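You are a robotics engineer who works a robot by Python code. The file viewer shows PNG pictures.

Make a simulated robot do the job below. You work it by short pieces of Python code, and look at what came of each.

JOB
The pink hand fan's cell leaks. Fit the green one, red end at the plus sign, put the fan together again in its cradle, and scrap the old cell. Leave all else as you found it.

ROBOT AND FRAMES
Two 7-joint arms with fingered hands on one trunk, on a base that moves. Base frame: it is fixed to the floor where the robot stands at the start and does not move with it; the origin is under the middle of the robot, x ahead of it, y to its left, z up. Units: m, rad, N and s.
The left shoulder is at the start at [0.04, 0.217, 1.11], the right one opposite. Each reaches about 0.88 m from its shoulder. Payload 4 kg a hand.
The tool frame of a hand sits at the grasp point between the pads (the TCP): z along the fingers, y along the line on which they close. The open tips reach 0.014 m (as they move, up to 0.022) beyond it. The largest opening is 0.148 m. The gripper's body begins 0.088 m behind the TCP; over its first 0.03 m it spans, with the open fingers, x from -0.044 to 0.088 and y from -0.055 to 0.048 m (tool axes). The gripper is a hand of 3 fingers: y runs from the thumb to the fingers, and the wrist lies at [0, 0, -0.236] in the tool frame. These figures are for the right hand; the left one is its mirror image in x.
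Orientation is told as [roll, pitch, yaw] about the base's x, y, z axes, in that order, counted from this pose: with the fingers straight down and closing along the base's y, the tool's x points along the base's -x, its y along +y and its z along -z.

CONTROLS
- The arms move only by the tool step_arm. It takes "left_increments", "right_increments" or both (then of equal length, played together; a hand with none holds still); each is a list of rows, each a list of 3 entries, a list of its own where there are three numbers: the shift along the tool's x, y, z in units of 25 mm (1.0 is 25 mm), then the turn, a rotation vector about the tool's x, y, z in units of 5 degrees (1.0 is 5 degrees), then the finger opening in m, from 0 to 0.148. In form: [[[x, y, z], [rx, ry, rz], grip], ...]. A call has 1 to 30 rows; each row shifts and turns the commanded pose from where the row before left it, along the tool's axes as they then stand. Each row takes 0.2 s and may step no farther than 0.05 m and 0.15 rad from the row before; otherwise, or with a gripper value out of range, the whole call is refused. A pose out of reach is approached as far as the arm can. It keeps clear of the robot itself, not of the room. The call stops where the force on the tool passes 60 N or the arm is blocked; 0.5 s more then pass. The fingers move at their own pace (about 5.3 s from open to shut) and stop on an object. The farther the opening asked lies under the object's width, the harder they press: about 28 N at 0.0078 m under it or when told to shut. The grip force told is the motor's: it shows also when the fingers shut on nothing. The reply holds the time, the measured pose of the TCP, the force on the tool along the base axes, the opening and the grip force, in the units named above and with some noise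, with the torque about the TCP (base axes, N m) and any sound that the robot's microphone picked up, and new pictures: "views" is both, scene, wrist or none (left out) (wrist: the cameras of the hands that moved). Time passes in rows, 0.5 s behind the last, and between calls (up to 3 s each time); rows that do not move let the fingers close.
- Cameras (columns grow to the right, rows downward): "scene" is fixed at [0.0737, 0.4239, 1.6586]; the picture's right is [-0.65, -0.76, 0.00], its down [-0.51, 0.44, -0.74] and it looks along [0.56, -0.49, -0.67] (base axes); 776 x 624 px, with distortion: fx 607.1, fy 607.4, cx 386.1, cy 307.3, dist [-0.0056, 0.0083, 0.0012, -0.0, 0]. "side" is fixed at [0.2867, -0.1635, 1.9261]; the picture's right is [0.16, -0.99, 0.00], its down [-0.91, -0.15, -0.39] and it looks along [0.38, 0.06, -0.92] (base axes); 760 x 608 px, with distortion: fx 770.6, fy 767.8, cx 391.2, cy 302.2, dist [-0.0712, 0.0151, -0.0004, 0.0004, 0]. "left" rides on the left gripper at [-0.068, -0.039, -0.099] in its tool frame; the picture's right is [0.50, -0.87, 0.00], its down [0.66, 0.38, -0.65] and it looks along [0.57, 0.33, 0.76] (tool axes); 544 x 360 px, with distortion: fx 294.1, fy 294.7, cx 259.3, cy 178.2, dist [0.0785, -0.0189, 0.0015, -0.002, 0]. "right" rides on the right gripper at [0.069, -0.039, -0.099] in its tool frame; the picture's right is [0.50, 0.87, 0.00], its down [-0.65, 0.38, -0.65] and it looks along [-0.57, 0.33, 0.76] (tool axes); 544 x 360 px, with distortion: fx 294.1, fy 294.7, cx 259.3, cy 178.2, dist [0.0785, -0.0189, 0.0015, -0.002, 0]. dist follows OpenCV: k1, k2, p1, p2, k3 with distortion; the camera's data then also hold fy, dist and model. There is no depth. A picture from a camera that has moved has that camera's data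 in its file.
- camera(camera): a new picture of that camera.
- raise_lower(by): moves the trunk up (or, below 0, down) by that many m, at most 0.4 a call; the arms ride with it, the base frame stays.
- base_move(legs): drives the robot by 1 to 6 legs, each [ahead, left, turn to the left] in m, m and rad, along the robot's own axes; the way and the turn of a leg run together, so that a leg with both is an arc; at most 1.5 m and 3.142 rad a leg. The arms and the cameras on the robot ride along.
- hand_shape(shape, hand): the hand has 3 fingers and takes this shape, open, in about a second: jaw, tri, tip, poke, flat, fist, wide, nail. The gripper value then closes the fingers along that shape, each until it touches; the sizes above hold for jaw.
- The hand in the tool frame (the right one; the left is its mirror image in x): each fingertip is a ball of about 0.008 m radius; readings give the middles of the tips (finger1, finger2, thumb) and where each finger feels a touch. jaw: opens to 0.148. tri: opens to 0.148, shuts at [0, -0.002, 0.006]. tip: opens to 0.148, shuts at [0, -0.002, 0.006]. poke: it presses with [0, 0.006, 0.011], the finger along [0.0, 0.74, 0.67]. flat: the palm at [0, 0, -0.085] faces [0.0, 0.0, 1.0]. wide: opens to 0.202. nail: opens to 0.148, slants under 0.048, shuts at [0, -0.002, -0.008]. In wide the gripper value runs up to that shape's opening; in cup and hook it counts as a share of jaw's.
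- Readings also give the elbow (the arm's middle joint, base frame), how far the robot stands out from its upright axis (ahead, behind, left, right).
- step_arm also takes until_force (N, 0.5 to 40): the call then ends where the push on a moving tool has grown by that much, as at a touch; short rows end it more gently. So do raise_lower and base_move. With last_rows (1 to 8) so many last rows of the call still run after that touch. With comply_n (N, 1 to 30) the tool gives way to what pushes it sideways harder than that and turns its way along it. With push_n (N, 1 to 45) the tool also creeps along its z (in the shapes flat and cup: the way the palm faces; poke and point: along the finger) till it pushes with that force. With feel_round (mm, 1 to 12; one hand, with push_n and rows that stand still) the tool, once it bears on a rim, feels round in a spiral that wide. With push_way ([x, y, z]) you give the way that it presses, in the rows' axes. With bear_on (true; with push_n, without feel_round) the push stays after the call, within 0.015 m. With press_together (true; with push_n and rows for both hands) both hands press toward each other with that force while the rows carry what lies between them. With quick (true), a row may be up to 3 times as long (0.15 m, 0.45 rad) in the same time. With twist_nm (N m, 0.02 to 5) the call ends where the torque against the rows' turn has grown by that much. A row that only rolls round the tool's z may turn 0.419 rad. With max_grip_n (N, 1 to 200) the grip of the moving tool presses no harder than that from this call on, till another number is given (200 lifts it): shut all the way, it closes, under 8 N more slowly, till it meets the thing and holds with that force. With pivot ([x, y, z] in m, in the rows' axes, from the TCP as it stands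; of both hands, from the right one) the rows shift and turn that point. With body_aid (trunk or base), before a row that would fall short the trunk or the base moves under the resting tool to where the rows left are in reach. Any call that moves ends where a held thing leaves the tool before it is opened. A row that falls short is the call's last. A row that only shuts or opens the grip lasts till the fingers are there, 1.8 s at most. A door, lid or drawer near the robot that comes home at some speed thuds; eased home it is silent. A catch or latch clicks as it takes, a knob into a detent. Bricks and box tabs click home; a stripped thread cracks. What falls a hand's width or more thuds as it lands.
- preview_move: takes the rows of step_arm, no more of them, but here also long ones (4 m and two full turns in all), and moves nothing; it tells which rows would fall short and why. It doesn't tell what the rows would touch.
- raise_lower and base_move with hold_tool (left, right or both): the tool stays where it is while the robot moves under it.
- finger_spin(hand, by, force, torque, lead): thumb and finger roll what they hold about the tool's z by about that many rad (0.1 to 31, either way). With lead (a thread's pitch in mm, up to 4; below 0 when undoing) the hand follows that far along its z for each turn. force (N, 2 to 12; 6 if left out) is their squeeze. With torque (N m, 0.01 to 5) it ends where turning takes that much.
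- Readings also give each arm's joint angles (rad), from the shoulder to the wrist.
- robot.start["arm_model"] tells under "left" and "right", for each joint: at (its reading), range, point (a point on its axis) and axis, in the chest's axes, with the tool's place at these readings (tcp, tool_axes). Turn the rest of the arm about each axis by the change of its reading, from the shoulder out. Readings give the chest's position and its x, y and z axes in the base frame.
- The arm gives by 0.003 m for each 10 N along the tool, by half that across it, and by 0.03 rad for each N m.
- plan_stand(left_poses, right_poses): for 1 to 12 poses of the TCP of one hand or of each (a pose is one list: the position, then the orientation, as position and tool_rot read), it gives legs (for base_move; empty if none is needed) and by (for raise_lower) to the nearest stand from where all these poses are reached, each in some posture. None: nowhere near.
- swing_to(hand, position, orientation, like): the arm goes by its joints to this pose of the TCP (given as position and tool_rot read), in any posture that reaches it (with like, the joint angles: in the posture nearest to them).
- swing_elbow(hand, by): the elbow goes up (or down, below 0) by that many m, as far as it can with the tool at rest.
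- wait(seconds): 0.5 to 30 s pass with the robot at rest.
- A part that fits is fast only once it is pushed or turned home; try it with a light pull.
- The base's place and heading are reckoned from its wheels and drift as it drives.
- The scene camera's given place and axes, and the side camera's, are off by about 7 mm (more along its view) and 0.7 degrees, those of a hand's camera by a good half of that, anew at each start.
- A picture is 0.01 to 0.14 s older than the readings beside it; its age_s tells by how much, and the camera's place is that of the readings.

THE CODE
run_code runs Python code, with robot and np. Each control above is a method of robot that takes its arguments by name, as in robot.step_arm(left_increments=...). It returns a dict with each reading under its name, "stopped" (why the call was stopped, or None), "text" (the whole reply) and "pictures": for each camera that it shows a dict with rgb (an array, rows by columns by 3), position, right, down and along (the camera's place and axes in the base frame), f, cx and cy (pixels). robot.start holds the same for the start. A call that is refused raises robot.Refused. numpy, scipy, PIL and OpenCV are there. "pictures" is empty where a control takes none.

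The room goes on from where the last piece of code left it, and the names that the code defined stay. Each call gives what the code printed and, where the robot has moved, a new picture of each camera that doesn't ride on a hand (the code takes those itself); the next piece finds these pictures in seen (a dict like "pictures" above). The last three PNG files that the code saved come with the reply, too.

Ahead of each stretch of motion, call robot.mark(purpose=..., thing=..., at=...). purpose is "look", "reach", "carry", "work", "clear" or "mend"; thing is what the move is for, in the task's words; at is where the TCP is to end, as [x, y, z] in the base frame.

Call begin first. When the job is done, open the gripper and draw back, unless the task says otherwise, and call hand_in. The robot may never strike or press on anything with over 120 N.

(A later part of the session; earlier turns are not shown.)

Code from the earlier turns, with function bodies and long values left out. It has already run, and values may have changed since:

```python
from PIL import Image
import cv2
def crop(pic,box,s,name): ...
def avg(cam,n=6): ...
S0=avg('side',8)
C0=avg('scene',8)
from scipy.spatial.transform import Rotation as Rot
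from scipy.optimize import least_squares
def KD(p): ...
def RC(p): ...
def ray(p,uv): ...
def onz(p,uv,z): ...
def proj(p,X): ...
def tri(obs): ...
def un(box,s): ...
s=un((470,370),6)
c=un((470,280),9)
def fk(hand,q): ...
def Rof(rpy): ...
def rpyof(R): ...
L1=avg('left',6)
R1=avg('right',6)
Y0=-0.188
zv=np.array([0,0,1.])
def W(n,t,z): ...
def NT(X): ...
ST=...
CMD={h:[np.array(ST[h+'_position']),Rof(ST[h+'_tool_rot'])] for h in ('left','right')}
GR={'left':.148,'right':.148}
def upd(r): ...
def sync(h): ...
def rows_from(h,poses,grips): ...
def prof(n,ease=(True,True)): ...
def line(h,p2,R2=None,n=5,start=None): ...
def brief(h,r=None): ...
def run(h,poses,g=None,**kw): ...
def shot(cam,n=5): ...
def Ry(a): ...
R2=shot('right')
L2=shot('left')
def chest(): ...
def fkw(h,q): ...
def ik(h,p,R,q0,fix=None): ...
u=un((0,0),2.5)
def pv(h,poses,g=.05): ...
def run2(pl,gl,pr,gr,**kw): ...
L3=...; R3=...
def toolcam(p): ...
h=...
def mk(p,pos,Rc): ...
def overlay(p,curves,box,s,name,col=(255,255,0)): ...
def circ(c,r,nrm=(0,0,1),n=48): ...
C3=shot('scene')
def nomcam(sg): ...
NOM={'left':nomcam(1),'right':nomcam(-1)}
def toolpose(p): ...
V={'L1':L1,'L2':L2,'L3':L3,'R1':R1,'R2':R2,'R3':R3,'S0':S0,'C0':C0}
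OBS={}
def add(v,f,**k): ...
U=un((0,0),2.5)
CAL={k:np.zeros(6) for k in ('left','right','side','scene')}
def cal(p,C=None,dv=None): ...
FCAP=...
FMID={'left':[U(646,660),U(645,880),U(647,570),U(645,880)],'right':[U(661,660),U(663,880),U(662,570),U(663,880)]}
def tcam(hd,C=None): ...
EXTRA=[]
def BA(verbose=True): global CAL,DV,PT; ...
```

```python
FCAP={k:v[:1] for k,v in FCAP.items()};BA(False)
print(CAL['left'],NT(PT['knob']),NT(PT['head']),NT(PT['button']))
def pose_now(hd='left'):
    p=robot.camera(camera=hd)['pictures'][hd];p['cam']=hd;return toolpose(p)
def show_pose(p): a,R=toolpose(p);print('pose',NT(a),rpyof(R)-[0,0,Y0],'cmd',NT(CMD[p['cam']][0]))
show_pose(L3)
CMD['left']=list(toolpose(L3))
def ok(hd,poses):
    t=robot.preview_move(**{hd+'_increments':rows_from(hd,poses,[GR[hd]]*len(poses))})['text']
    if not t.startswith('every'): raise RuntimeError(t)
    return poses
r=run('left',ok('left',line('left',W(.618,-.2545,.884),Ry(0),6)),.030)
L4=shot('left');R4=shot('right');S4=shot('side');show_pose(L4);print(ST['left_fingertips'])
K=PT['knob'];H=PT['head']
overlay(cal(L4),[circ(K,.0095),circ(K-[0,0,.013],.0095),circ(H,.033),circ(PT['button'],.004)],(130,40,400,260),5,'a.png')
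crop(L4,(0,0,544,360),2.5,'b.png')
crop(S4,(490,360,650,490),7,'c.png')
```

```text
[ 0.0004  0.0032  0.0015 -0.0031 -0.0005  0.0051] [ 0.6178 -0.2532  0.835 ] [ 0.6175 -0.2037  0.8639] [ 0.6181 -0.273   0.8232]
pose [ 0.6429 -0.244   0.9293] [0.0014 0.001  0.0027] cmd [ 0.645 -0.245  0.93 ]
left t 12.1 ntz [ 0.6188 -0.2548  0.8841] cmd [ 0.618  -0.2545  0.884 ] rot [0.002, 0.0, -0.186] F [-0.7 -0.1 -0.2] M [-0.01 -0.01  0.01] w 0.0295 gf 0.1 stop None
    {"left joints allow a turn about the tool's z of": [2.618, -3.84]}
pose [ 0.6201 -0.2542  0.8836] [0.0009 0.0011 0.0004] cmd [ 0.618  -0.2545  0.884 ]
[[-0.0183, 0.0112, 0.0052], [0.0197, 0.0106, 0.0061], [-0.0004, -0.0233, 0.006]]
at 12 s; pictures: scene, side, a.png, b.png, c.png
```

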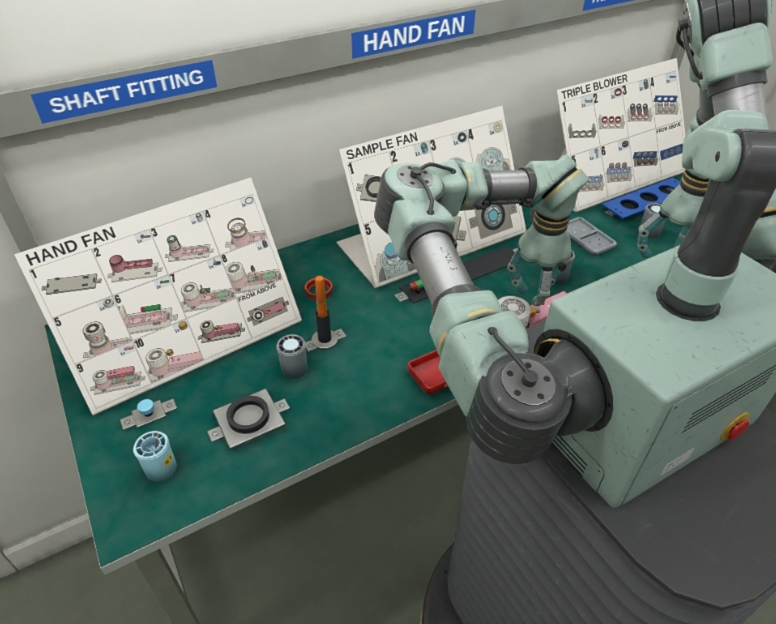

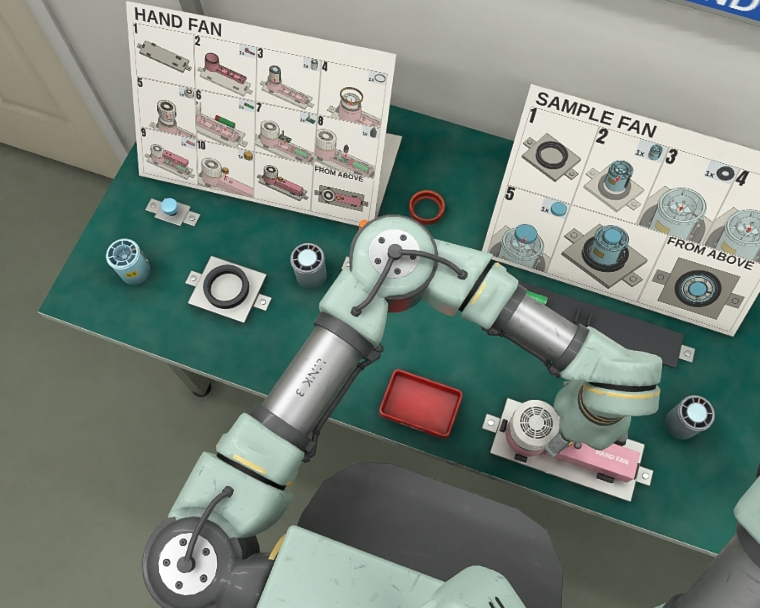

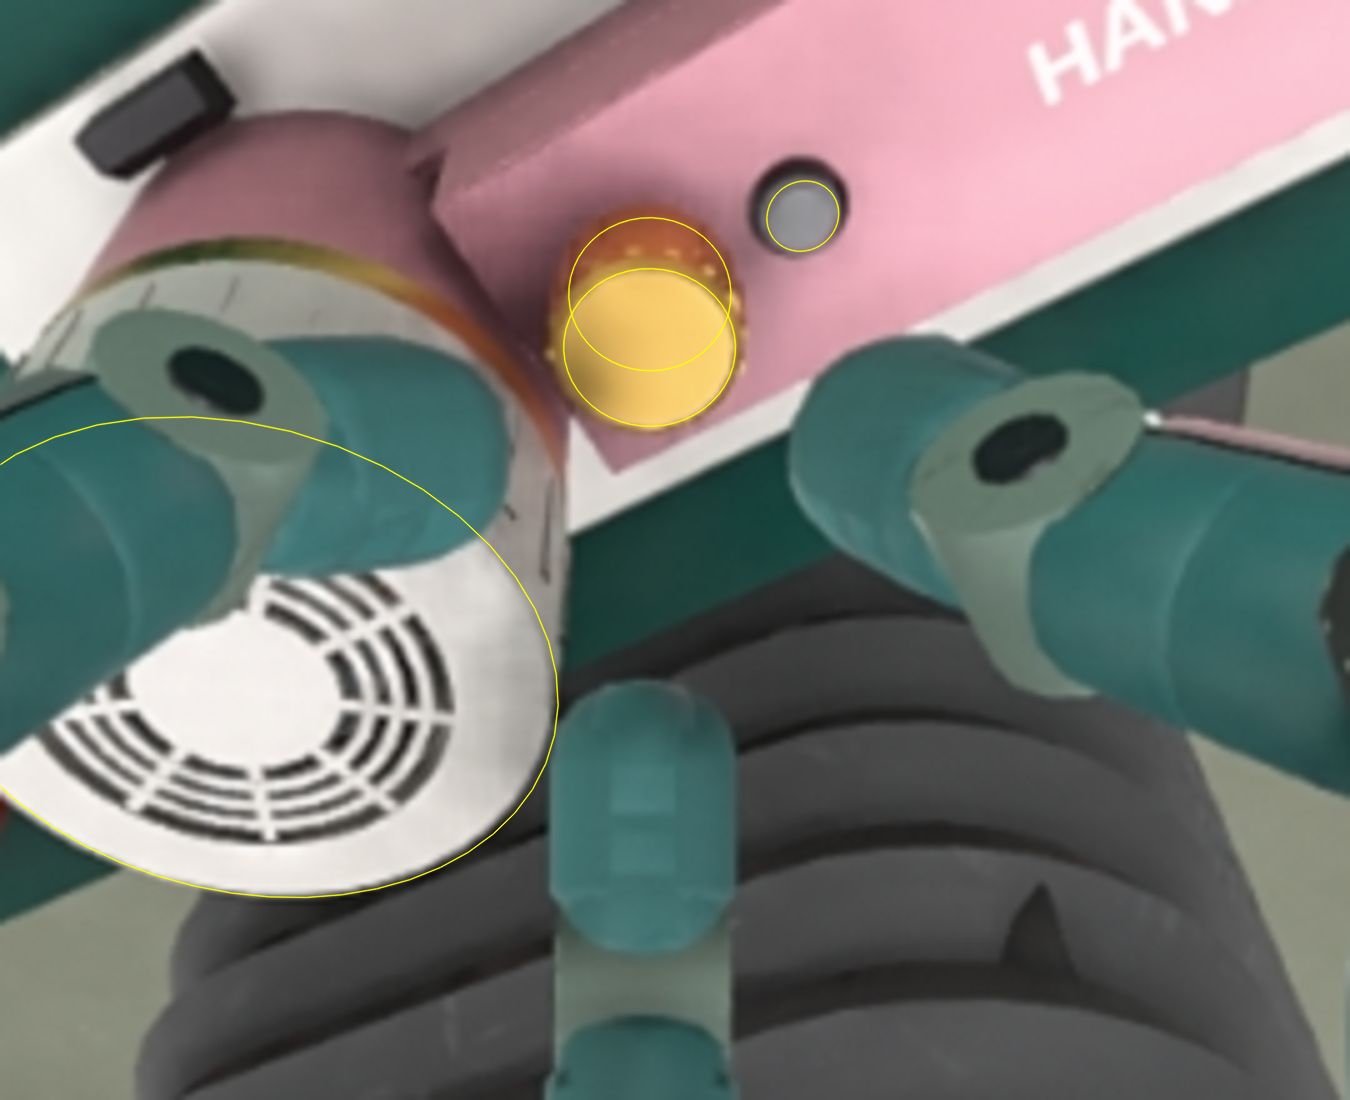

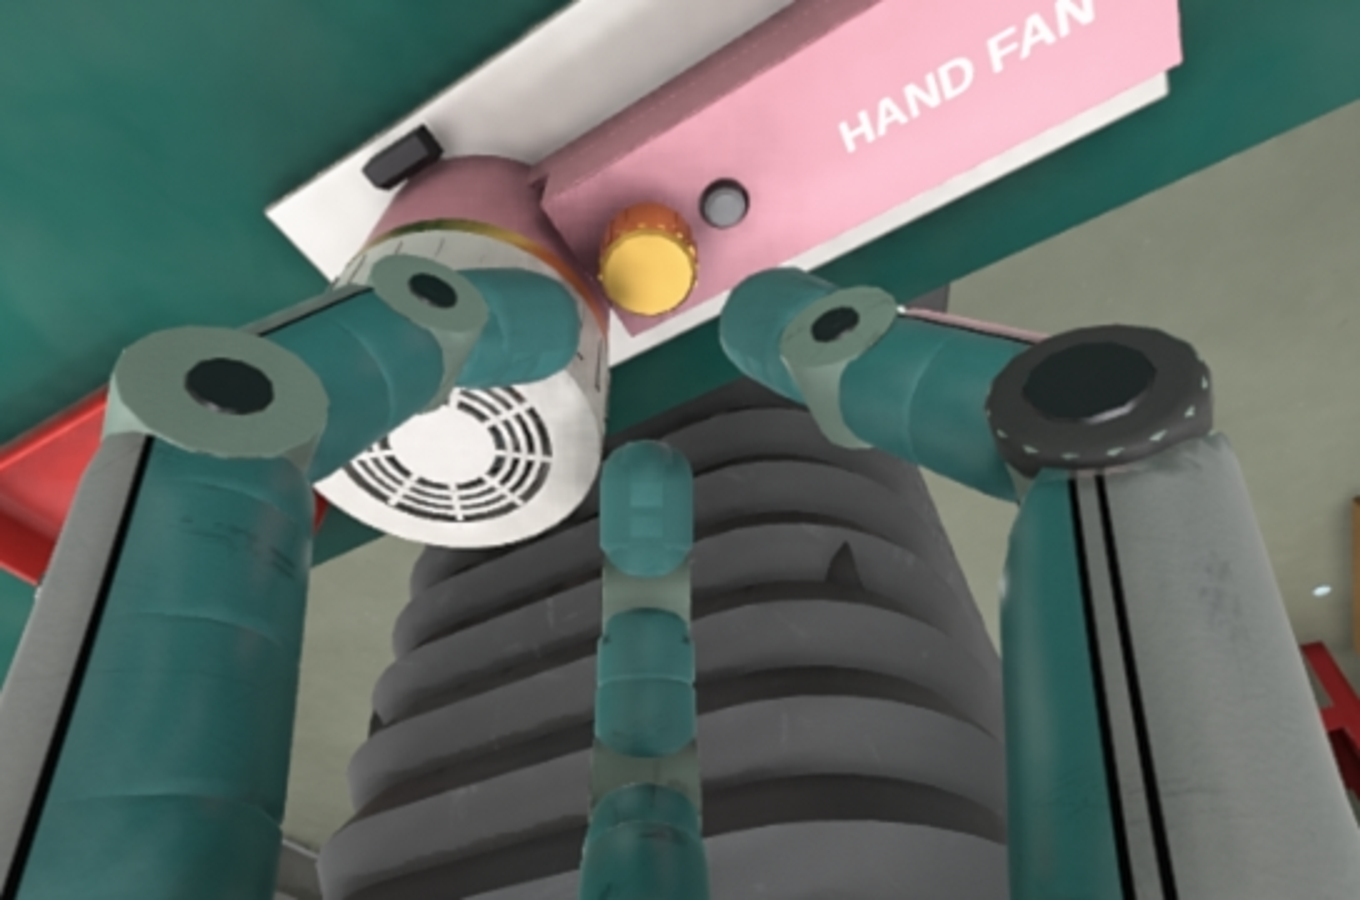

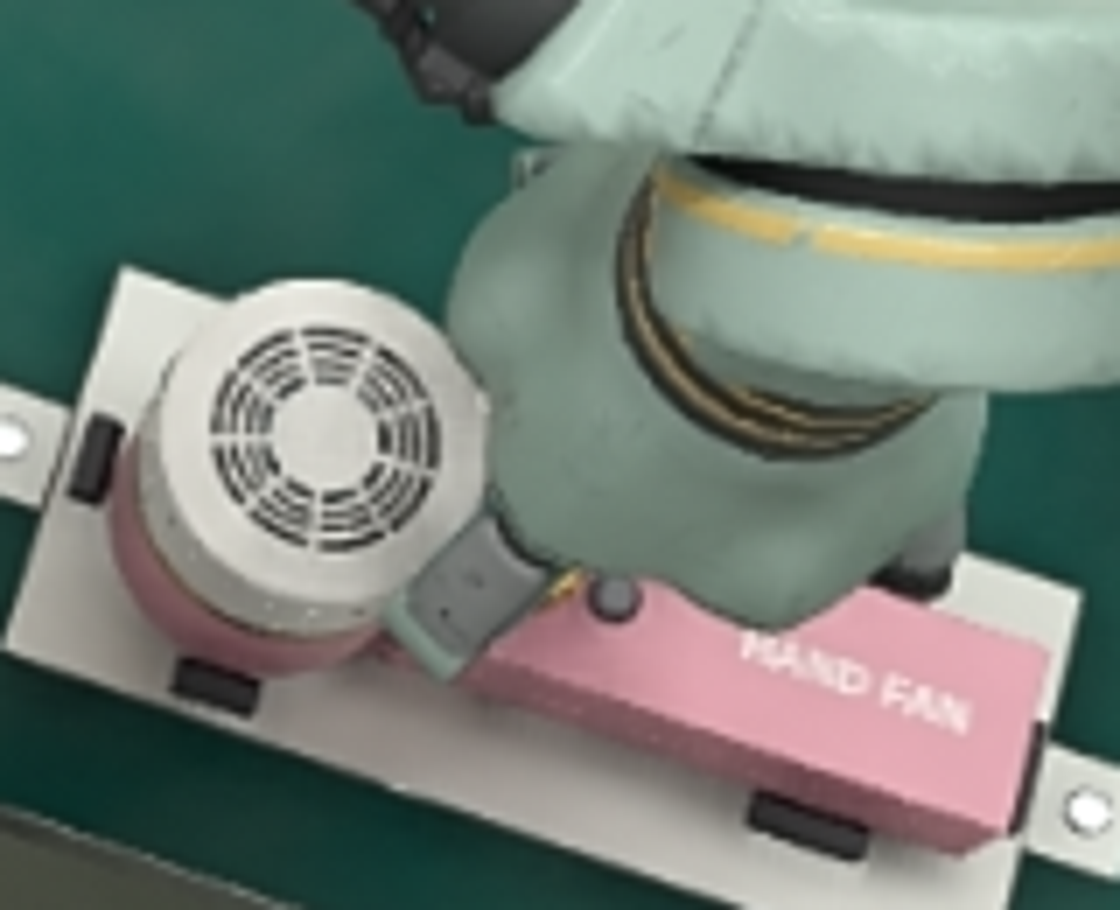

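```python
V['L4']=L4;V['R4']=R4
A5=un((130,40),5)
add('L4',U,lid_nr=(1183,62),plate_nr=(1169,92),plate_fl=(264,211))
add('L4',A5,knob=(650,348),button=(802,216),lid_nl=(617,473),lid_fl=(433,209),head=(238,690))
OBS['R4']={k:v for k,v in OBS['R3'].items()}
TIP=[(.0821,.006),(.0428,.006),(.0228,.006)]
CAPS=[(U(45,146),U(1248,152)),(U(286,233),U(963,276)),(A5(215,381),A5(1020,448))]
def cap3d(C=None,w=.0095):
    q=tcam('left',C);m=NOM['left'][1][0];M=np.eye(3)-2*np.outer(m,m);out=[]
    for (a,b),t in zip(CAPS,TIP):
        o1,d1=ray(q,a);o1=M@o1;d1=M@d1;o2,d2=ray(q,b)
        for o,d in ((o1,d1),(o2,d2)):
            X=o+d*(-w-o[0])/d[0];out.append([-X[1],X[2],np.hypot(-X[1]-t[0],X[2]-t[1])])
    return np.array(out)
print(np.abs(R4['rgb'].astype(float)-R3['rgb']).mean(), R4['position']-R3['position'])
del OBS['R4']
BA();print(cap3d(w=.0095));print(cap3d(w=.0085))
im=Image.fromarray(R4['rgb']).crop((280,200,460,360)).rotate(180); im.resize((1260,1120),Image.BICUBIC).save('a.png')
```

```text
3.486332380174292 [0. 0. 0.]
L1 rms 0.19 []
L2 rms 0.22 []
L3 rms 0.47 [('head', array([0. , 0.9])), ('plate_fl', array([-0.8, -1.2]))]
R2 rms 0.4 [('motor', array([-0. ,  1.1]))]
R3 rms 0.41 [('lid_fr', array([0. , 1.3]))]
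R1 rms 0.38 [('knob', array([ 1.3, -0.2]))]
S0 rms 0.25 []
C0 rms 0.22 []
L4 rms 0.29 []
left [-0.0098 -0.0765 -0.0202] [-0.0098 -0.0769 -0.0201]
right [ 0.0098 -0.0766 -0.0194] [ 0.0098 -0.0771 -0.0194]
left [ 0.0001  0.0033  0.0019 -0.003  -0.0029  0.0045] [0.0003 0.0016 0.0018 0.0026 0.0022 0.0014]
right [-0.0021  0.0018  0.0018 -0.0006  0.0038  0.0004] [0.0003 0.0017 0.0018 0.002  0.002  0.0013]
side [-0.0016 -0.0023  0.0026  0.0083  0.0063  0.002 ] [0.0043 0.0047 0.0034 0.0039 0.0037 0.002 ]
scene [-0.0058 -0.001   0.009   0.0157  0.0011  0.0035] [0.0048 0.0047 0.0052 0.0037 0.004  0.0032]
L1 [ 0.0001  0.0001 -0.     -0.0001  0.0004 -0.0003]
L2 [ 0.     -0.0001 -0.     -0.0002 -0.0006  0.0006]
L3 [-0.     -0.      0.0003 -0.0002  0.0003 -0.0003]
R2 [ 0.     -0.0001  0.0001  0.0004  0.0004 -0.0004]
R3 [ 0.0001  0.     -0.0001 -0.0005  0.0009  0.    ]
R1 [-0.0001  0.0001  0.      0.     -0.001   0.0004]
L4 [-0.0001  0.     -0.0002  0.0003 -0.0004  0.0003]
board_r [ 0.8868 -0.4676  0.7794]
button [ 0.6183 -0.2732  0.824 ]
earL_f [ 0.6295 -0.1365  0.7823]
earL_n [ 0.6055 -0.1366  0.7825]
earR_f [ 0.6297 -0.3957  0.7824]
earR_n [ 0.6067 -0.3956  0.7825]
head [ 0.6179 -0.2039  0.8646]
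knob [ 0.618  -0.2534  0.8358]
lid_fl [ 0.6395 -0.2386  0.8259]
lid_fr [ 0.6385 -0.3615  0.8214]
lid_nl [ 0.5988 -0.2377  0.822 ]
lid_nr [ 0.5986 -0.3617  0.8215]
mat_nl [ 0.798  -0.0934  0.7817]
matearR_f [ 0.8407 -0.4148  0.7824]
matearR_n [ 0.8174 -0.4162  0.7823]
matear_f [ 0.8387 -0.0703  0.7825]
matear_n [ 0.8155 -0.0708  0.7824]
motor [ 0.7157 -0.4201  0.8472]
plate_fl [ 0.6623 -0.159   0.787 ]
plate_fr [ 0.6628 -0.3728  0.7875]
plate_nl [ 0.5729 -0.1587  0.7873]
plate_nr [ 0.574  -0.3733  0.7871]
[[ 0.0767 -0.0198  0.0264]
 [ 0.0771 -0.0197  0.0261]
 [ 0.0551 -0.0154  0.0247]
 [ 0.0489 -0.0189  0.0257]
 [ 0.0379 -0.0131  0.0243]
 [ 0.0334 -0.017   0.0253]]
[[ 0.0774 -0.0184  0.0248]
 [ 0.0778 -0.0182  0.0246]
 [ 0.0554 -0.0139  0.0236]
 [ 0.0491 -0.0175  0.0243]
 [ 0.0379 -0.0115  0.0231]
 [ 0.0333 -0.0155  0.0239]]
at 12 s; pictures: a.png
```

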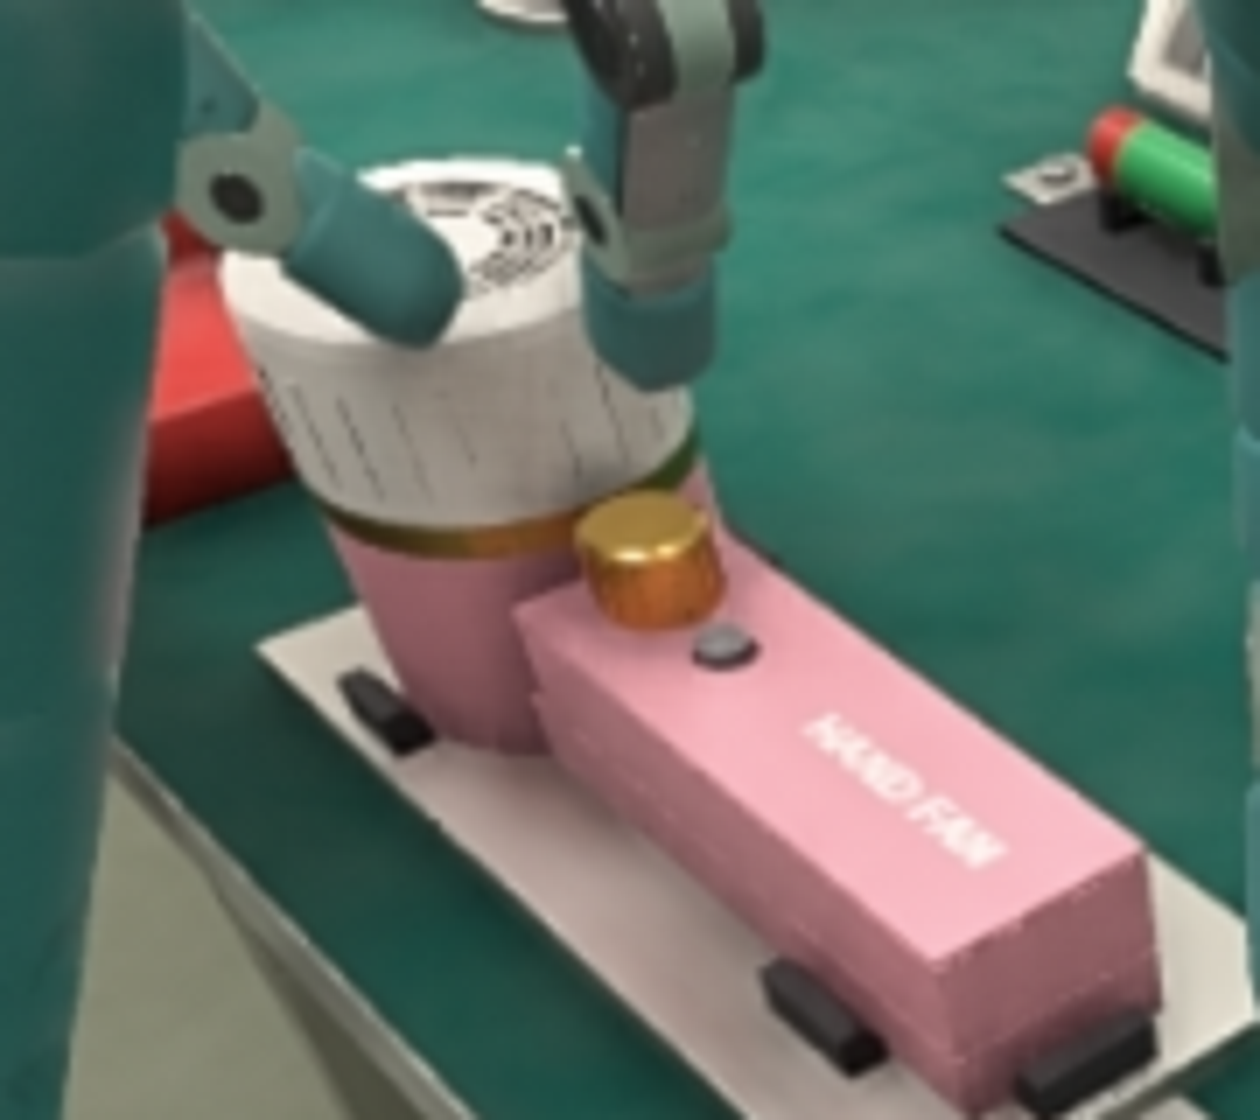

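```python
RR=lambda x,y:(460-x/7-.5,360-y/7-.5)
B4=un((90,60),4)
DIRS=[np.array([-.866,.5,0]),np.array([.866,.5,0]),np.array([0,-1.,0])]
SIL=[(2,0,'L',[A5(*a) for a in [(400,338),(450,355),(485,388),(507,430),(509,480),(493,520),(455,549),(400,567)]]),
(2,2,'L',[A5(*a) for a in [(985,357),(935,336),(880,340),(830,367),(797,410),(789,460),(803,505),(845,545),(900,580)]]),
(2,1,'L',[A5(*a) for a in [(645,679),(605,688),(572,715),(552,770),(551,850),(690,689),(720,718),(736,770),(737,850)]]),
(2,1,'R',[RR(*a) for a in [(400,207),(445,245),(461,290),(445,330),(415,349),(375,335)]]),
(2,2,'R',[RR(*a) for a in [(585,300),(597,355),(650,391),(695,380),(716,330)]]),
(1,0,'L',[B4(*a) for a in [(270,85),(330,108),(365,152),(377,205),(360,250),(300,283)]]),
(1,2,'L',[B4(*a) for a in [(1110,92),(1045,104),(997,148),(977,200),(990,245),(1040,292)]]),
(1,1,'L',[B4(*a) for a in [(675,575),(630,590),(607,650),(720,590),(744,650)]]),
(0,0,'L',[U(*a) for a in [(65,47),(125,60),(168,100),(183,140),(170,185)]]),
(0,2,'L',[U(*a) for a in [(1228,55),(1165,68),(1122,105),(1106,148),(1120,192)]]),
(0,1,'L',[U(*a) for a in [(646,622),(608,665),(684,665)]])]
TP4=toolpose(L4)
def linkframe(k,i,ang):
    d=DIRS[i];c_=d*TIP[k][0]+[0,0,TIP[k][1]];ax=-d*np.sin(ang)+zv*np.cos(ang);lat=np.cross(zv,d);return c_,ax,lat,np.cross(ax,lat)
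def fres(x,show=False):
    C=dict(CAL);C['left']=x[:6];q=tcam('left',C);pr_=cal(R4,dv=DV['R3'])
    qr=mk(pr_,TP4[1].T@(pr_['position']-TP4[0])+x[6:9]+(q['position']-tcam('left')['position']),RC(pr_)@TP4[1])
    Lf,Lt,w,a,b,e_,rho=x[9:16];an=x[16:22].reshape(3,2);E=[]
    for k,i,cm,pts in SIL:
        c_,ax,lat,nr=linkframe(k,i,an[k,int(i==2)]);ee=[]
        for uv in pts:
            o,d=ray(q if cm=='L' else qr,uv);X=o+np.outer((c_-o)@d+np.linspace(-.02,.02,161),d)-c_
            ee.append((np.sqrt(np.maximum(X@ax-e_,0)**2+np.maximum(abs(X@lat)-a,0)**2+np.maximum(abs(X@nr)-b,0)**2).min()-rho)/(.0003 if cm=='L' else .0006))
        E+=ee
        if show: print(k,i,cm,np.round(ee,1))
    for k in range(3):
        for i,uv in ((0,CAPS[k][0]),(2,CAPS[k][1])):
            c_,ax,lat,nr=linkframe(k,i,an[k,int(i==2)]);X=c_-ax*(Lt if i==2 else Lf);X=X+lat*w*np.sign(lat@(q['position']-X));E+=list((proj(q,X)[0]-uv)/.7)
    for i,uv in ((1,RR(235,197)),(2,RR(590,217))):
        c_,ax,lat,nr=linkframe(2,i,an[2,int(i==2)]);X=c_-ax*(Lt if i==2 else Lf);X=X+lat*w*np.sign(lat@(qr['position']-X));E+=list((proj(qr,X)[0]-uv)/.5)
    E+=list((x[:6]-CAL['left'])/[.001,.002,.002,.0025,.0025,.0015]);E+=list(x[6:9]/.0007)
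    if show: print(np.round(E[-25:],1))
    return np.array(E)
x0=np.r_[CAL['left'],0,0,0,.024,.024,.009,.003,.0015,.0015,.0065,-.2,-.2,.55,.27,.7,.45]
so=least_squares(fres,x0,x_scale=np.r_[[.001]*16,[.05]*6],loss='soft_l1',f_scale=2);fres(so.x,True);sd=np.sqrt(np.diag(np.linalg.pinv(so.jac.T@so.jac)))
print(so.x[:6],sd[:6],so.x[6:9]);print('Lf Lt w a b e rho',so.x[9:16],sd[9:16],so.x[16:]);FX=so.x
print(tcam('left',{'left':FX[:6]})['position'],tcam('left')['position'])
```

```text
2 0 L [-0.7 -0.6 -0.3  0.9  1.9  2.6  1.1  1.1]
2 2 L [ 1.4  2.1  0.7  0.1  0.2 -0.2 -0.6 -1.7 -1.7]
2 1 L [-0.3 -0.3 -0.2  0.6  0.7 -0.3 -0.9 -0.9 -0.7]
2 1 R [-0.5 -0.8 -0.9 -0.7  0.9  0.3]
2 2 R [-1.4 -0.2  0.8  1.2  1.2]
1 0 L [ 0.3 -0.5 -1.1 -0.1  0.4 -0.1]
1 2 L [ 1.4 -0.7 -1.9 -0.6 -0.6 -0.9]
1 1 L [ 1.2  1.7  0.6  1.  -0.1]
0 0 L [-0.6 -0.4 -1.5 -1.1 -0.6]
0 2 L [0.  0.2 0.2 0.5 0.6]
0 1 L [-0.8  1.3  0. ]
[ 0.3 -1.6 -0.3 -0.8 -0.6  0.6  0.4  0.1 -1.2  0.8  1.2  0.5 -1.6 -0.   0.3 -1.6 -0.7 -0.6  0.7  1.  -1.6 -1.2 -1.5  0.4 -0.4]
[-0.0006  0.0021  0.0032 -0.0004 -0.0068  0.0027] [0.0004 0.0003 0.0003 0.0022 0.0025 0.0013] [-0.001   0.0003 -0.0003]
Lf Lt w a b e rho [ 0.0225  0.0225  0.0082  0.0002  0.0001 -0.0012  0.0087] [0.0004 0.0005 0.0003 0.0003 0.0003 0.0003 0.0004] [-0.1999 -0.1948  0.6016  0.2714  0.755   0.4784]
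[-0.0654 -0.0369 -0.0979] [-0.0651 -0.0375 -0.0997]
at 12 s; pictures: none, as the robot has not moved
```

```python
QF=tcam('left',{'left':FX[:6]})
TQ=np.array([0,0,.004]);TQc=RC(QF)@(TQ-QF['position'])
def ex1(C,D,X):
    q=tcam('left',C);return np.r_[(RC(q)@(TQ-q['position'])-TQc)/.0002,(C['left'][3:]-FX[3:6])/.003]
EXTRA[:]=[ex1]
for v in ('L3','L4'): OBS[v].pop('lid_fl',None)
BA()
K=PT['knob'];H=PT['head']
overlay(cal(L4,dv=DV['L4']),[circ(K-[0,0,.0015],.011),circ(K-[0,0,.013],.011),circ(H,.033),circ(H-[0,0,.025],.0335),circ(PT['button'],.004)],(190,50,330,170),9,'a.png')
overlay(cal(R4,dv=DV['R3']),[circ(K-[0,0,.0015],.011),circ(K-[0,0,.013],.011),circ(H,.033),circ(H-[0,0,.025],.0335),circ(PT['button'],.004),[PT['lid_nl']-[0,0,.02],PT['lid_nr']-[0,0,.02],PT['lid_fr']-[0,0,.02]]],(280,190,440,350),7,'b.png')
```

```text
L1 rms 0.19 []
L2 rms 0.22 []
L3 rms 0.51 [('head', array([0., 1.])), ('plate_fl', array([-0.8, -1.2]))]
R2 rms 0.4 [('motor', array([-0. ,  1.1]))]
R3 rms 0.41 [('lid_fr', array([0. , 1.3]))]
R1 rms 0.38 [('knob', array([ 1.3, -0.2]))]
S0 rms 0.25 []
C0 rms 0.22 []
L4 rms 0.29 []
left [-0.0098 -0.0762 -0.019 ] [-0.0098 -0.0766 -0.0187]
right [ 0.0098 -0.0768 -0.018 ] [ 0.0098 -0.0773 -0.018 ]
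left [-0.0002  0.0023  0.0032 -0.002  -0.0046  0.0043] [0.0003 0.0003 0.0002 0.0019 0.0017 0.0012]
right [-0.0022  0.0009  0.0027 -0.0012  0.0033  0.0003] [0.0003 0.001  0.0009 0.0019 0.0016 0.0013]
side [-0.0022 -0.0026  0.0043  0.0094  0.0058  0.0023] [0.0042 0.0046 0.0027 0.0038 0.0037 0.002 ]
scene [-0.006   0.0002  0.0103  0.0159  0.0007  0.0041] [0.0047 0.0045 0.005  0.0037 0.004  0.0031]
L1 [ 0.0001  0.0001 -0.0001 -0.0002  0.0006 -0.0002]
L2 [ 0.     -0.0001 -0.0001 -0.0002 -0.0004  0.0006]
L3 [ 0.     -0.0001  0.0003 -0.0002  0.0003 -0.0003]
R2 [-0.     -0.0001  0.      0.0003  0.0003 -0.0003]
R3 [ 0.0001  0.0001 -0.0001 -0.0004  0.0007  0.0001]
R1 [-0.0001  0.0001  0.      0.0001 -0.001   0.0003]
L4 [-0.0002 -0.     -0.0001  0.0004 -0.0006  0.0004]
board_r [ 0.8866 -0.4676  0.7779]
button [ 0.618  -0.2731  0.8227]
earL_f [ 0.6291 -0.1366  0.781 ]
earL_n [ 0.6051 -0.1367  0.7812]
earR_f [ 0.6294 -0.3957  0.7811]
earR_n [ 0.6065 -0.3956  0.7811]
head [ 0.6177 -0.2039  0.8632]
knob [ 0.6178 -0.2534  0.8344]
lid_fr [ 0.6382 -0.3615  0.82  ]
lid_nl [ 0.5985 -0.2377  0.8206]
lid_nr [ 0.5984 -0.3617  0.8201]
mat_nl [ 0.7976 -0.0934  0.7804]
matearR_f [ 0.8403 -0.4147  0.7811]
matearR_n [ 0.8171 -0.4162  0.7809]
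matear_f [ 0.8382 -0.0704  0.7811]
matear_n [ 0.815  -0.0708  0.7811]
motor [ 0.7154 -0.4201  0.8458]
plate_fl [ 0.6619 -0.159   0.7856]
plate_fr [ 0.6625 -0.3728  0.7861]
plate_nl [ 0.5725 -0.1587  0.7859]
plate_nr [ 0.5737 -0.3733  0.7857]
at 12 s; pictures: a.png, b.png
```

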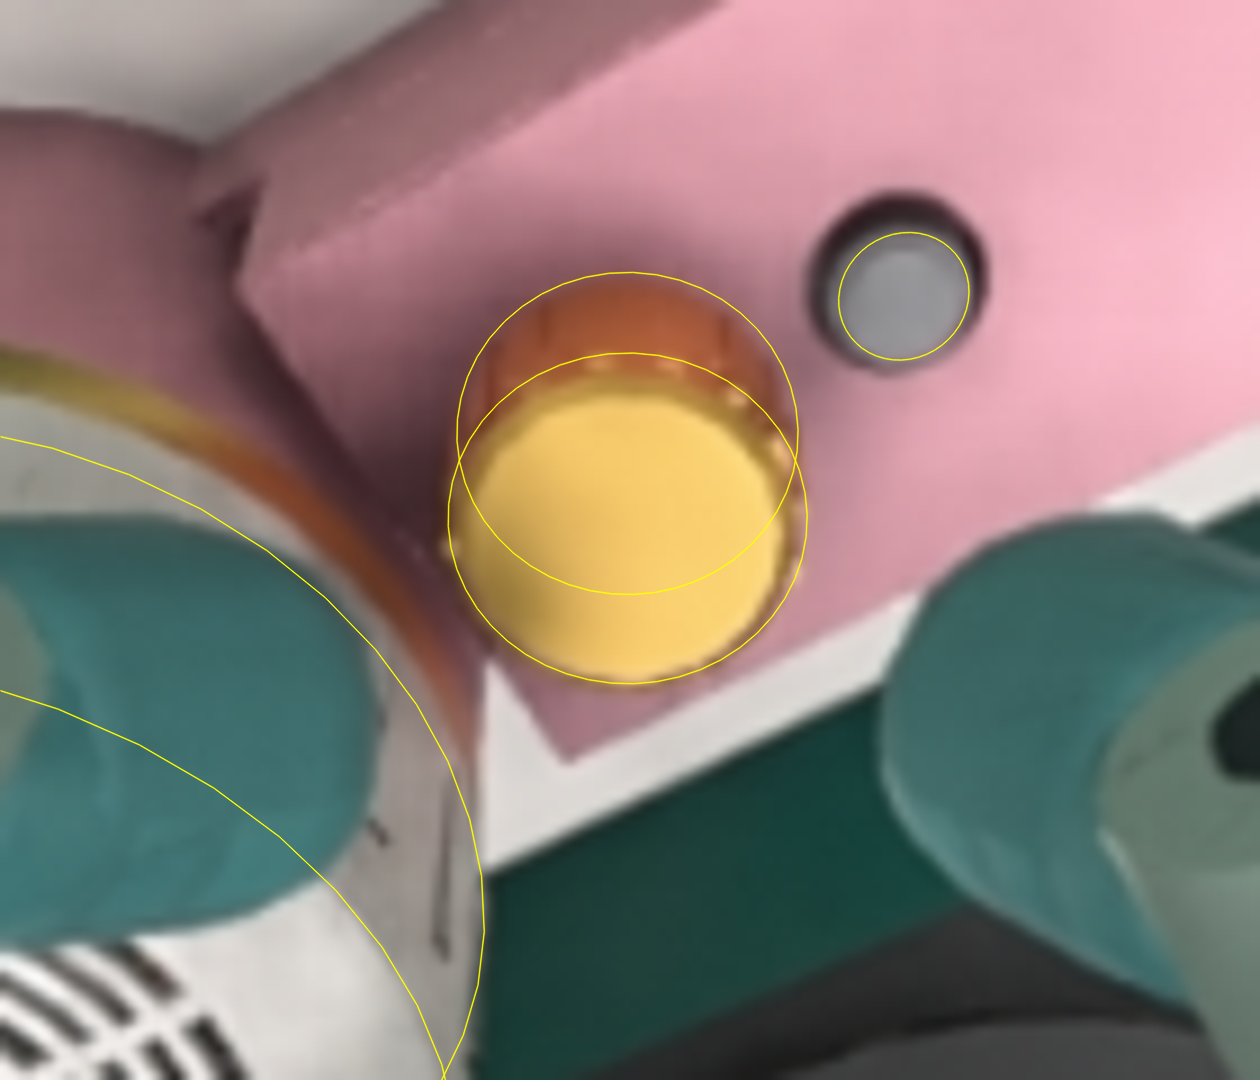

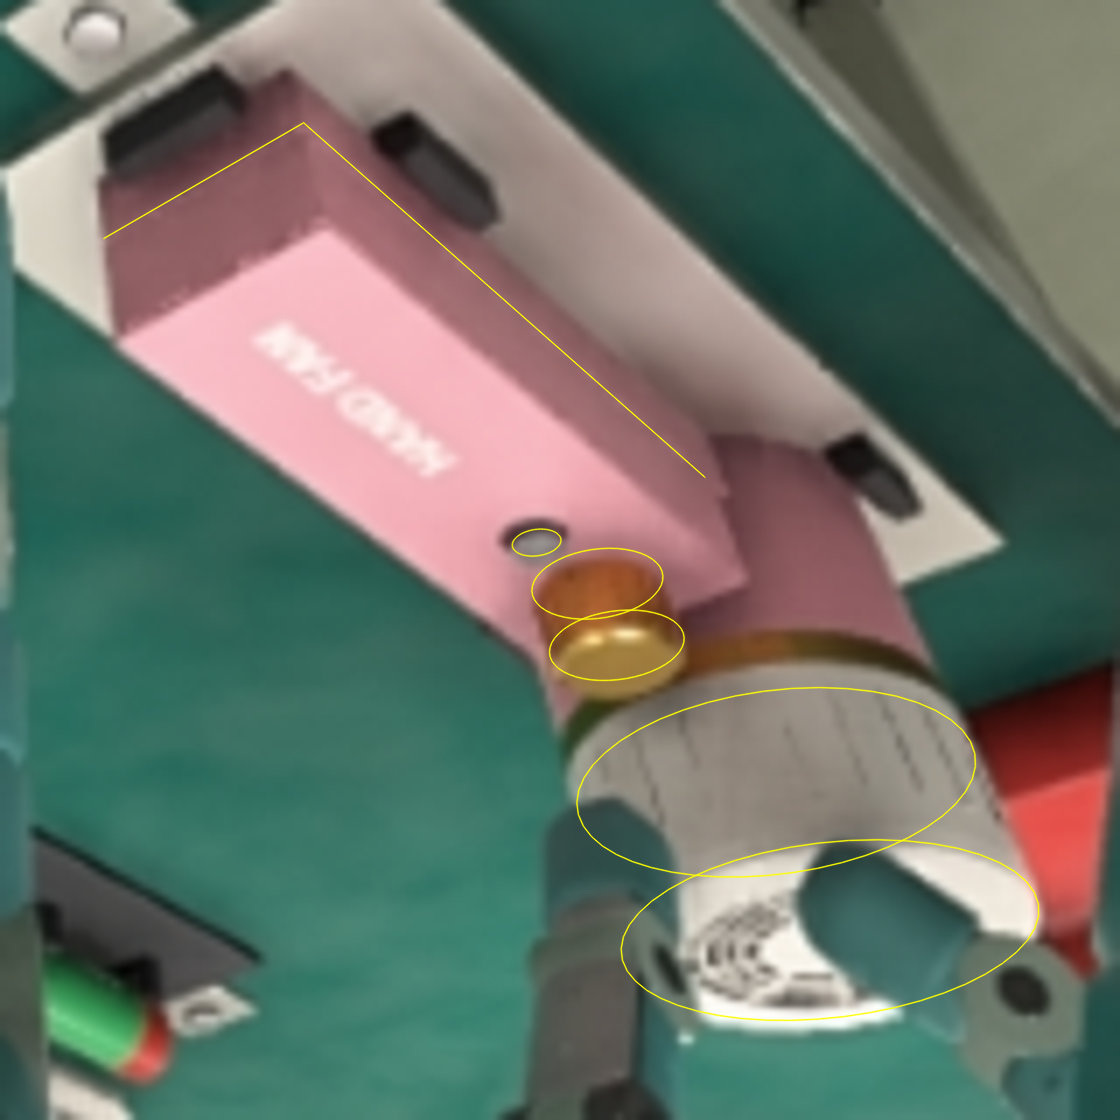

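```python
def resync(hd='left'): CMD[hd]=list(pose_now(hd))
def look(tag=None,box=(150,60,370,260),s=5,rbox=(280,200,460,360)):
    global Lc,Rc_
    Lc=shot('left');Rc_=shot('right');show_pose(Lc);print('tips',ST['left_fingertips'])
    if tag: V[tag]=Lc;V[tag+'r']=Rc_
    crop(Lc,box,s,'a.png')
    im=Image.fromarray(Rc_['rgb']).crop(rbox).rotate(180); im.resize((im.width*5,im.height*5),Image.BICUBIC).save('b.png')
resync()
ps=line('left',W(.6178,-.2548,.878),Ry(0),1);ps+=line('left',W(.6178,-.2545,.8385),Ry(0),8,start=ps[-1])
r=run('left',ok('left',ps),.030,until_force=4)
look('L5')
```

```text
left t 14.8 ntz [ 0.6163 -0.2552  0.8387] cmd [ 0.6178 -0.2545  0.8385] rot [0.0, -0.003, -0.192] F [-0.   0.7  0. ] M [0.03 0.02 0.02] w 0.0293 gf 0.1 stop None
    {"left joints allow a turn about the tool's z of": [2.793, -3.665]}
pose [ 0.6164 -0.2562  0.8401] [-0.0032 -0.0044 -0.0053] cmd [ 0.6178 -0.2545  0.8385]
tips [[-0.0183, 0.0112, 0.0052], [0.0199, 0.0116, 0.0055], [-0.0004, -0.0233, 0.006]]
at 15 s; pictures: scene, side, a.png, b.png
```

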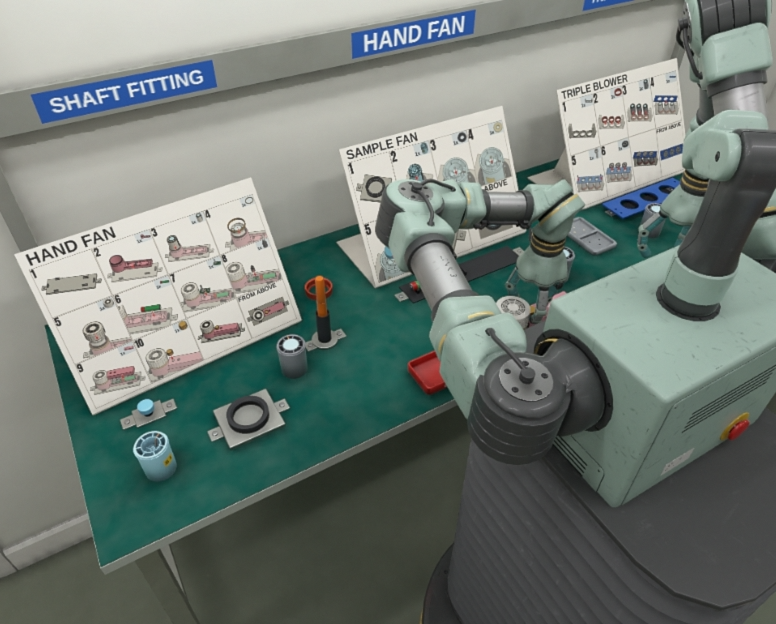

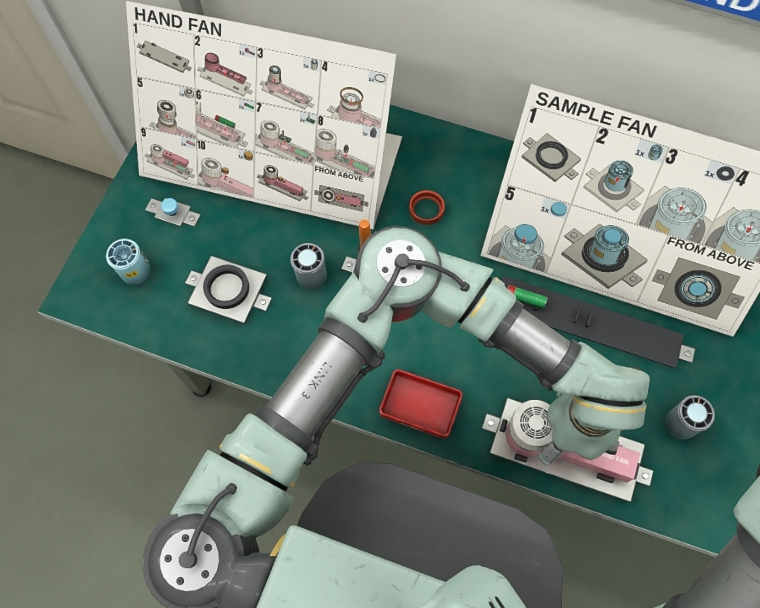

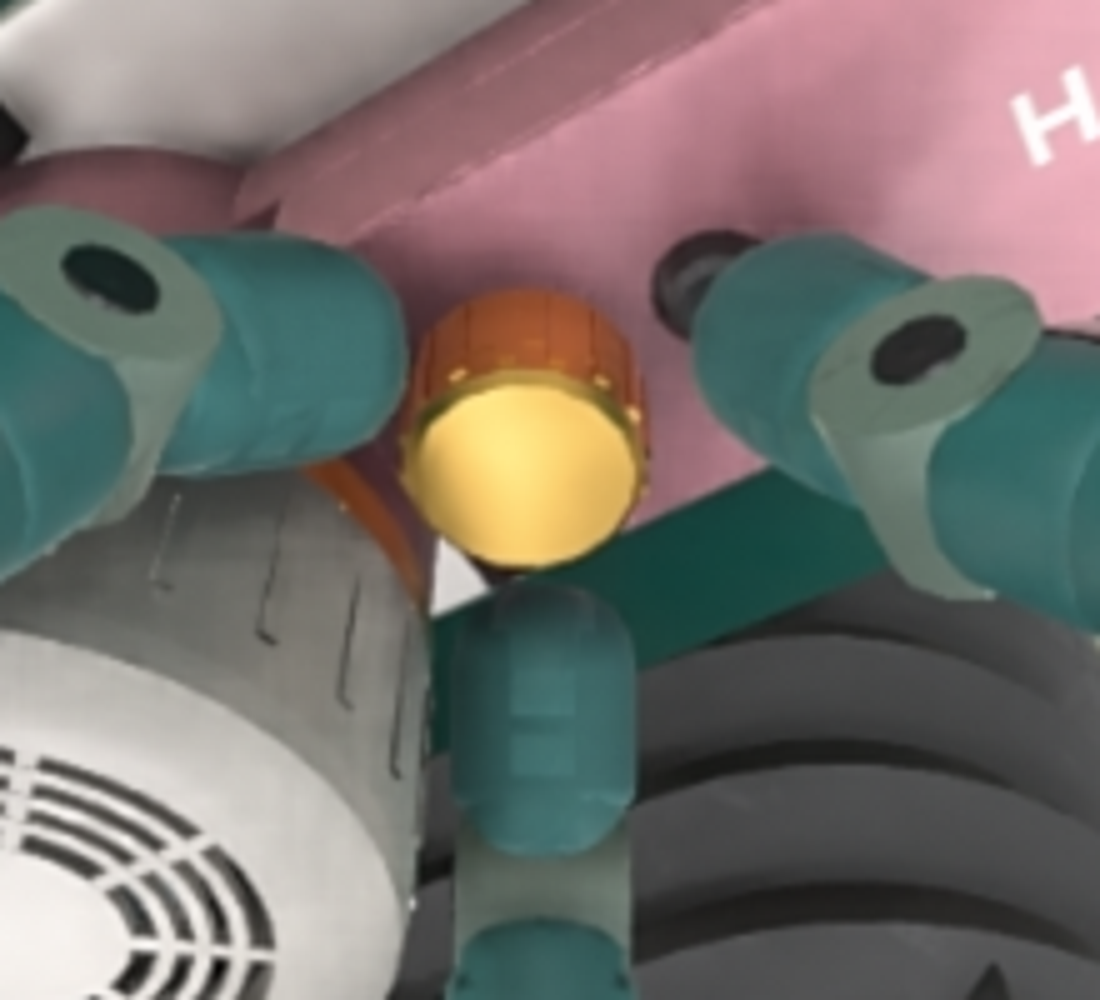

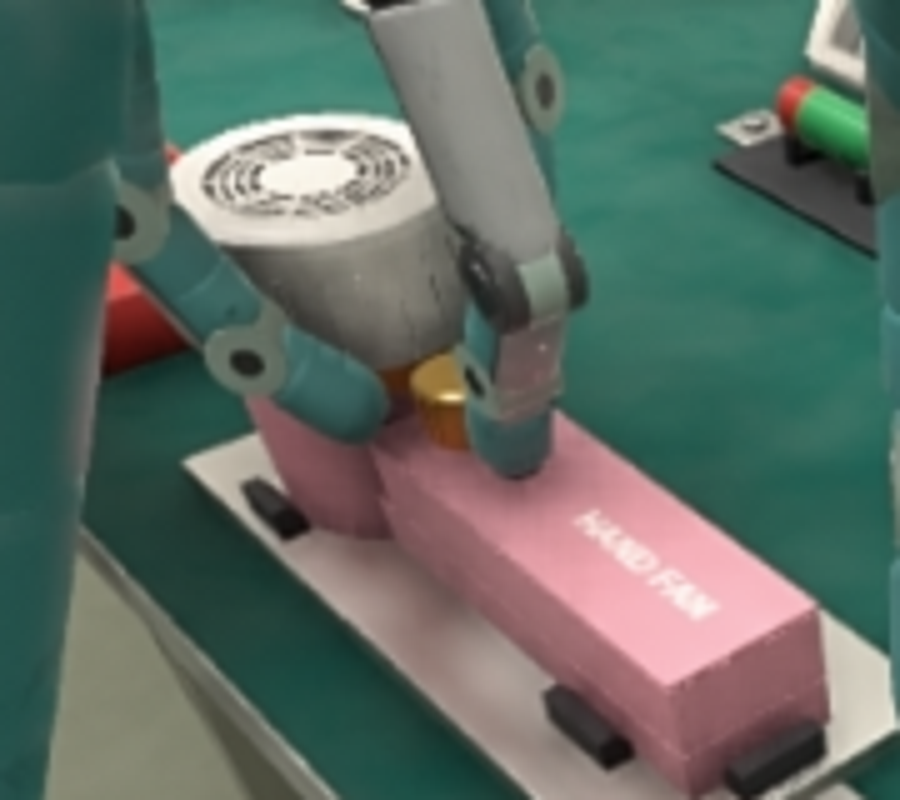

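```python
from scipy.ndimage import map_coordinates, gaussian_filter
def seg(a,b,n=30): return np.linspace(np.array(a),np.array(b),n)
def cdist(uvc,pts):
    A=uvc[:-1];B=uvc[1:]-A;pts=np.array(pts,float);L=(B**2).sum(1)+1e-12
    t=np.clip(((pts[:,None]-A)*B).sum(2)/L,0,1);D=pts[:,None]-(A+t[...,None]*B);j=(D**2).sum(2).argmin(1)
    nr=np.c_[-B[j,1],B[j,0]]/np.sqrt(L[j])[:,None];return (D[np.arange(len(pts)),j]*nr).sum(1),nr
def snap(p,pts,nr,w=1.2):
    im=gaussian_filter(p['rgb'].astype(float),(.5,.5,0));ss=np.arange(-w-.6,w+.61,.1);out=[];st=[]
    for a,n_ in zip(pts,nr):
        tg=np.array([n_[1],-n_[0]]);X=np.array(a)+ss[:,None,None]*n_+np.array([-1,0,1.])[None,:,None]*tg
        v=np.stack([map_coordinates(im[...,k],[X[...,1],X[...,0]],order=1,mode='nearest').mean(1) for k in range(3)],1)
        g=np.linalg.norm(v[12:]-v[:-12],axis=1);j=g.argmax();out.append(np.array(a)+ss[j+6]*n_);st.append(g[j] if 0<j<len(g)-1 else 0)
    return np.array(out),np.array(st)
def fitpose(p,items,x0=None,sig=None,dosnap=True,show=True,ps=(.0012,.003)):
    x0=np.zeros(0) if x0 is None else np.array(x0,float);sig=np.ones(len(x0))*.01 if sig is None else np.array(sig)
    its=[[(c_ if callable(c_) else (lambda x,c_=c_:c_)),np.array(pts,float)] for c_,pts in items]
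    def f(x):
        q=cal(p,dv=x[:6]);e=[]
        for c_,pts in its:
            uv=proj(q,c_(x[6:]));e.append((uv[0]-pts[0]) if len(uv)==1 else cdist(uv,pts)[0])
        return np.r_[np.concatenate(e)/.35,x[:3]/ps[0],x[3:6]/ps[1],(x[6:]-x0)/sig]
    so=least_squares(f,np.r_[np.zeros(6),x0],x_scale=.001,loss='soft_l1',f_scale=2)
    if dosnap:
        q=cal(p,dv=so.x[:6])
        for it in its:
            uv=proj(q,it[0](so.x[6:]))
            if len(uv)>1:
                a,st=snap(p,it[1],cdist(uv,it[1])[1]);it[1]=np.where(st[:,None]>8,a,it[1])
        so=least_squares(f,so.x,x_scale=.001,loss='soft_l1',f_scale=2)
    q=cal(p,dv=so.x[:6]);tc=tcam(p['cam']);R=RC(q).T@RC(tc);t=q['position']-R@tc['position'];p['dv']=so.x[:6];p['vis']=(t,R)
    if show:
        print('res px',(so.fun[:-6-len(x0)]*.35).round(1));print('vis pose',NT(t),rpyof(R)-[0,0,Y0],'dv',so.x[:6])
        if len(x0): print('x',so.x[6:],'+-',np.sqrt(np.diag(np.linalg.inv(so.jac.T@so.jac)))[6:])
    return so.x[6:]
LZ=.8202
lidN=seg(W(.5984,-.2377,LZ),W(.5984,-.3616,LZ));lidF=seg(W(.6378,-.2377,LZ),W(.6378,-.3616,LZ))
Z5=un((150,60),5);Z9=un((190,50),9)
print(fitpose(L4,[(lambda x:circ(K,x[0]),[Z9(*a) for a in [(628,393),(783,535),(628,682)]]),(lambda x:circ(H,x[1]),[A5(*a) for a in [(50,826),(150,870),(290,892),(420,870),(520,800),(555,700),(530,595)]]),([H],[A5(238,690)]),
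 (lidN,[A5(*a) for a in [(720,422),(1000,286),(1300,135)]]),(lidF,[A5(*a) for a in [(520,158),(700,50)]]),([PT['plate_fl']],[U(264,211)]),([PT['plate_nr']],[U(1169,92)]),([PT['lid_nr']],[U(1183,62)])],[.0093,.0325]))
L5=V['L5']
x=fitpose(L5,[(lambda x:circ(K,x[0]),[Z5(*a) for a in [(527,384),(637,478),(528,567),(605,415),(450,415),(603,540),(452,543)]]),(lambda x:circ(H,x[1]),[Z5(*a) for a in [(10,629),(100,647),(200,690),(300,760),(370,850),(393,940)]]),
 (lidN,[Z5(*a) for a in [(650,521),(765,472)]]),(lidF,[Z5(*a) for a in [(380,226),(560,118),(740,10)]])],[.0093,.0325],[.0002,.0002])
crop(L5,(0,0,544,360),2.5,'a.png')
```

```text
res px [-0.5 -0.1  1.  -0.1 -0.2 -0.2 -0.4 -0.6  0.3  1.4  0.8  0.   0.5  0.5  0.5  0.5 -0.3  0.4  0.1  0.1  0.9  0.1  0.1]
vis pose [ 0.6201 -0.2544  0.8837] [0.0022 0.0035 0.0025] dv [ 0.0003 -0.0002 -0.0001  0.0027 -0.0014  0.0015]
x [0.0094 0.0328] +- [0.0002 0.0002]
[0.0094 0.0328]
res px [-0.9  0.7  0.4 -0.2 -1.4  0.9  0.8  0.1  1.5  0.5  0.7 -0.4 -1.2  0.2  0.  -0.1 -0.7 -3.6]
vis pose [ 0.617  -0.2555  0.8393] [-0.0065 -0.0211 -0.0008] dv [-0.0006  0.0014  0.0004 -0.0161  0.0013  0.007 ]
x [0.0096 0.0332] +- [0.0001 0.0002]
at 15 s; pictures: a.png
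```

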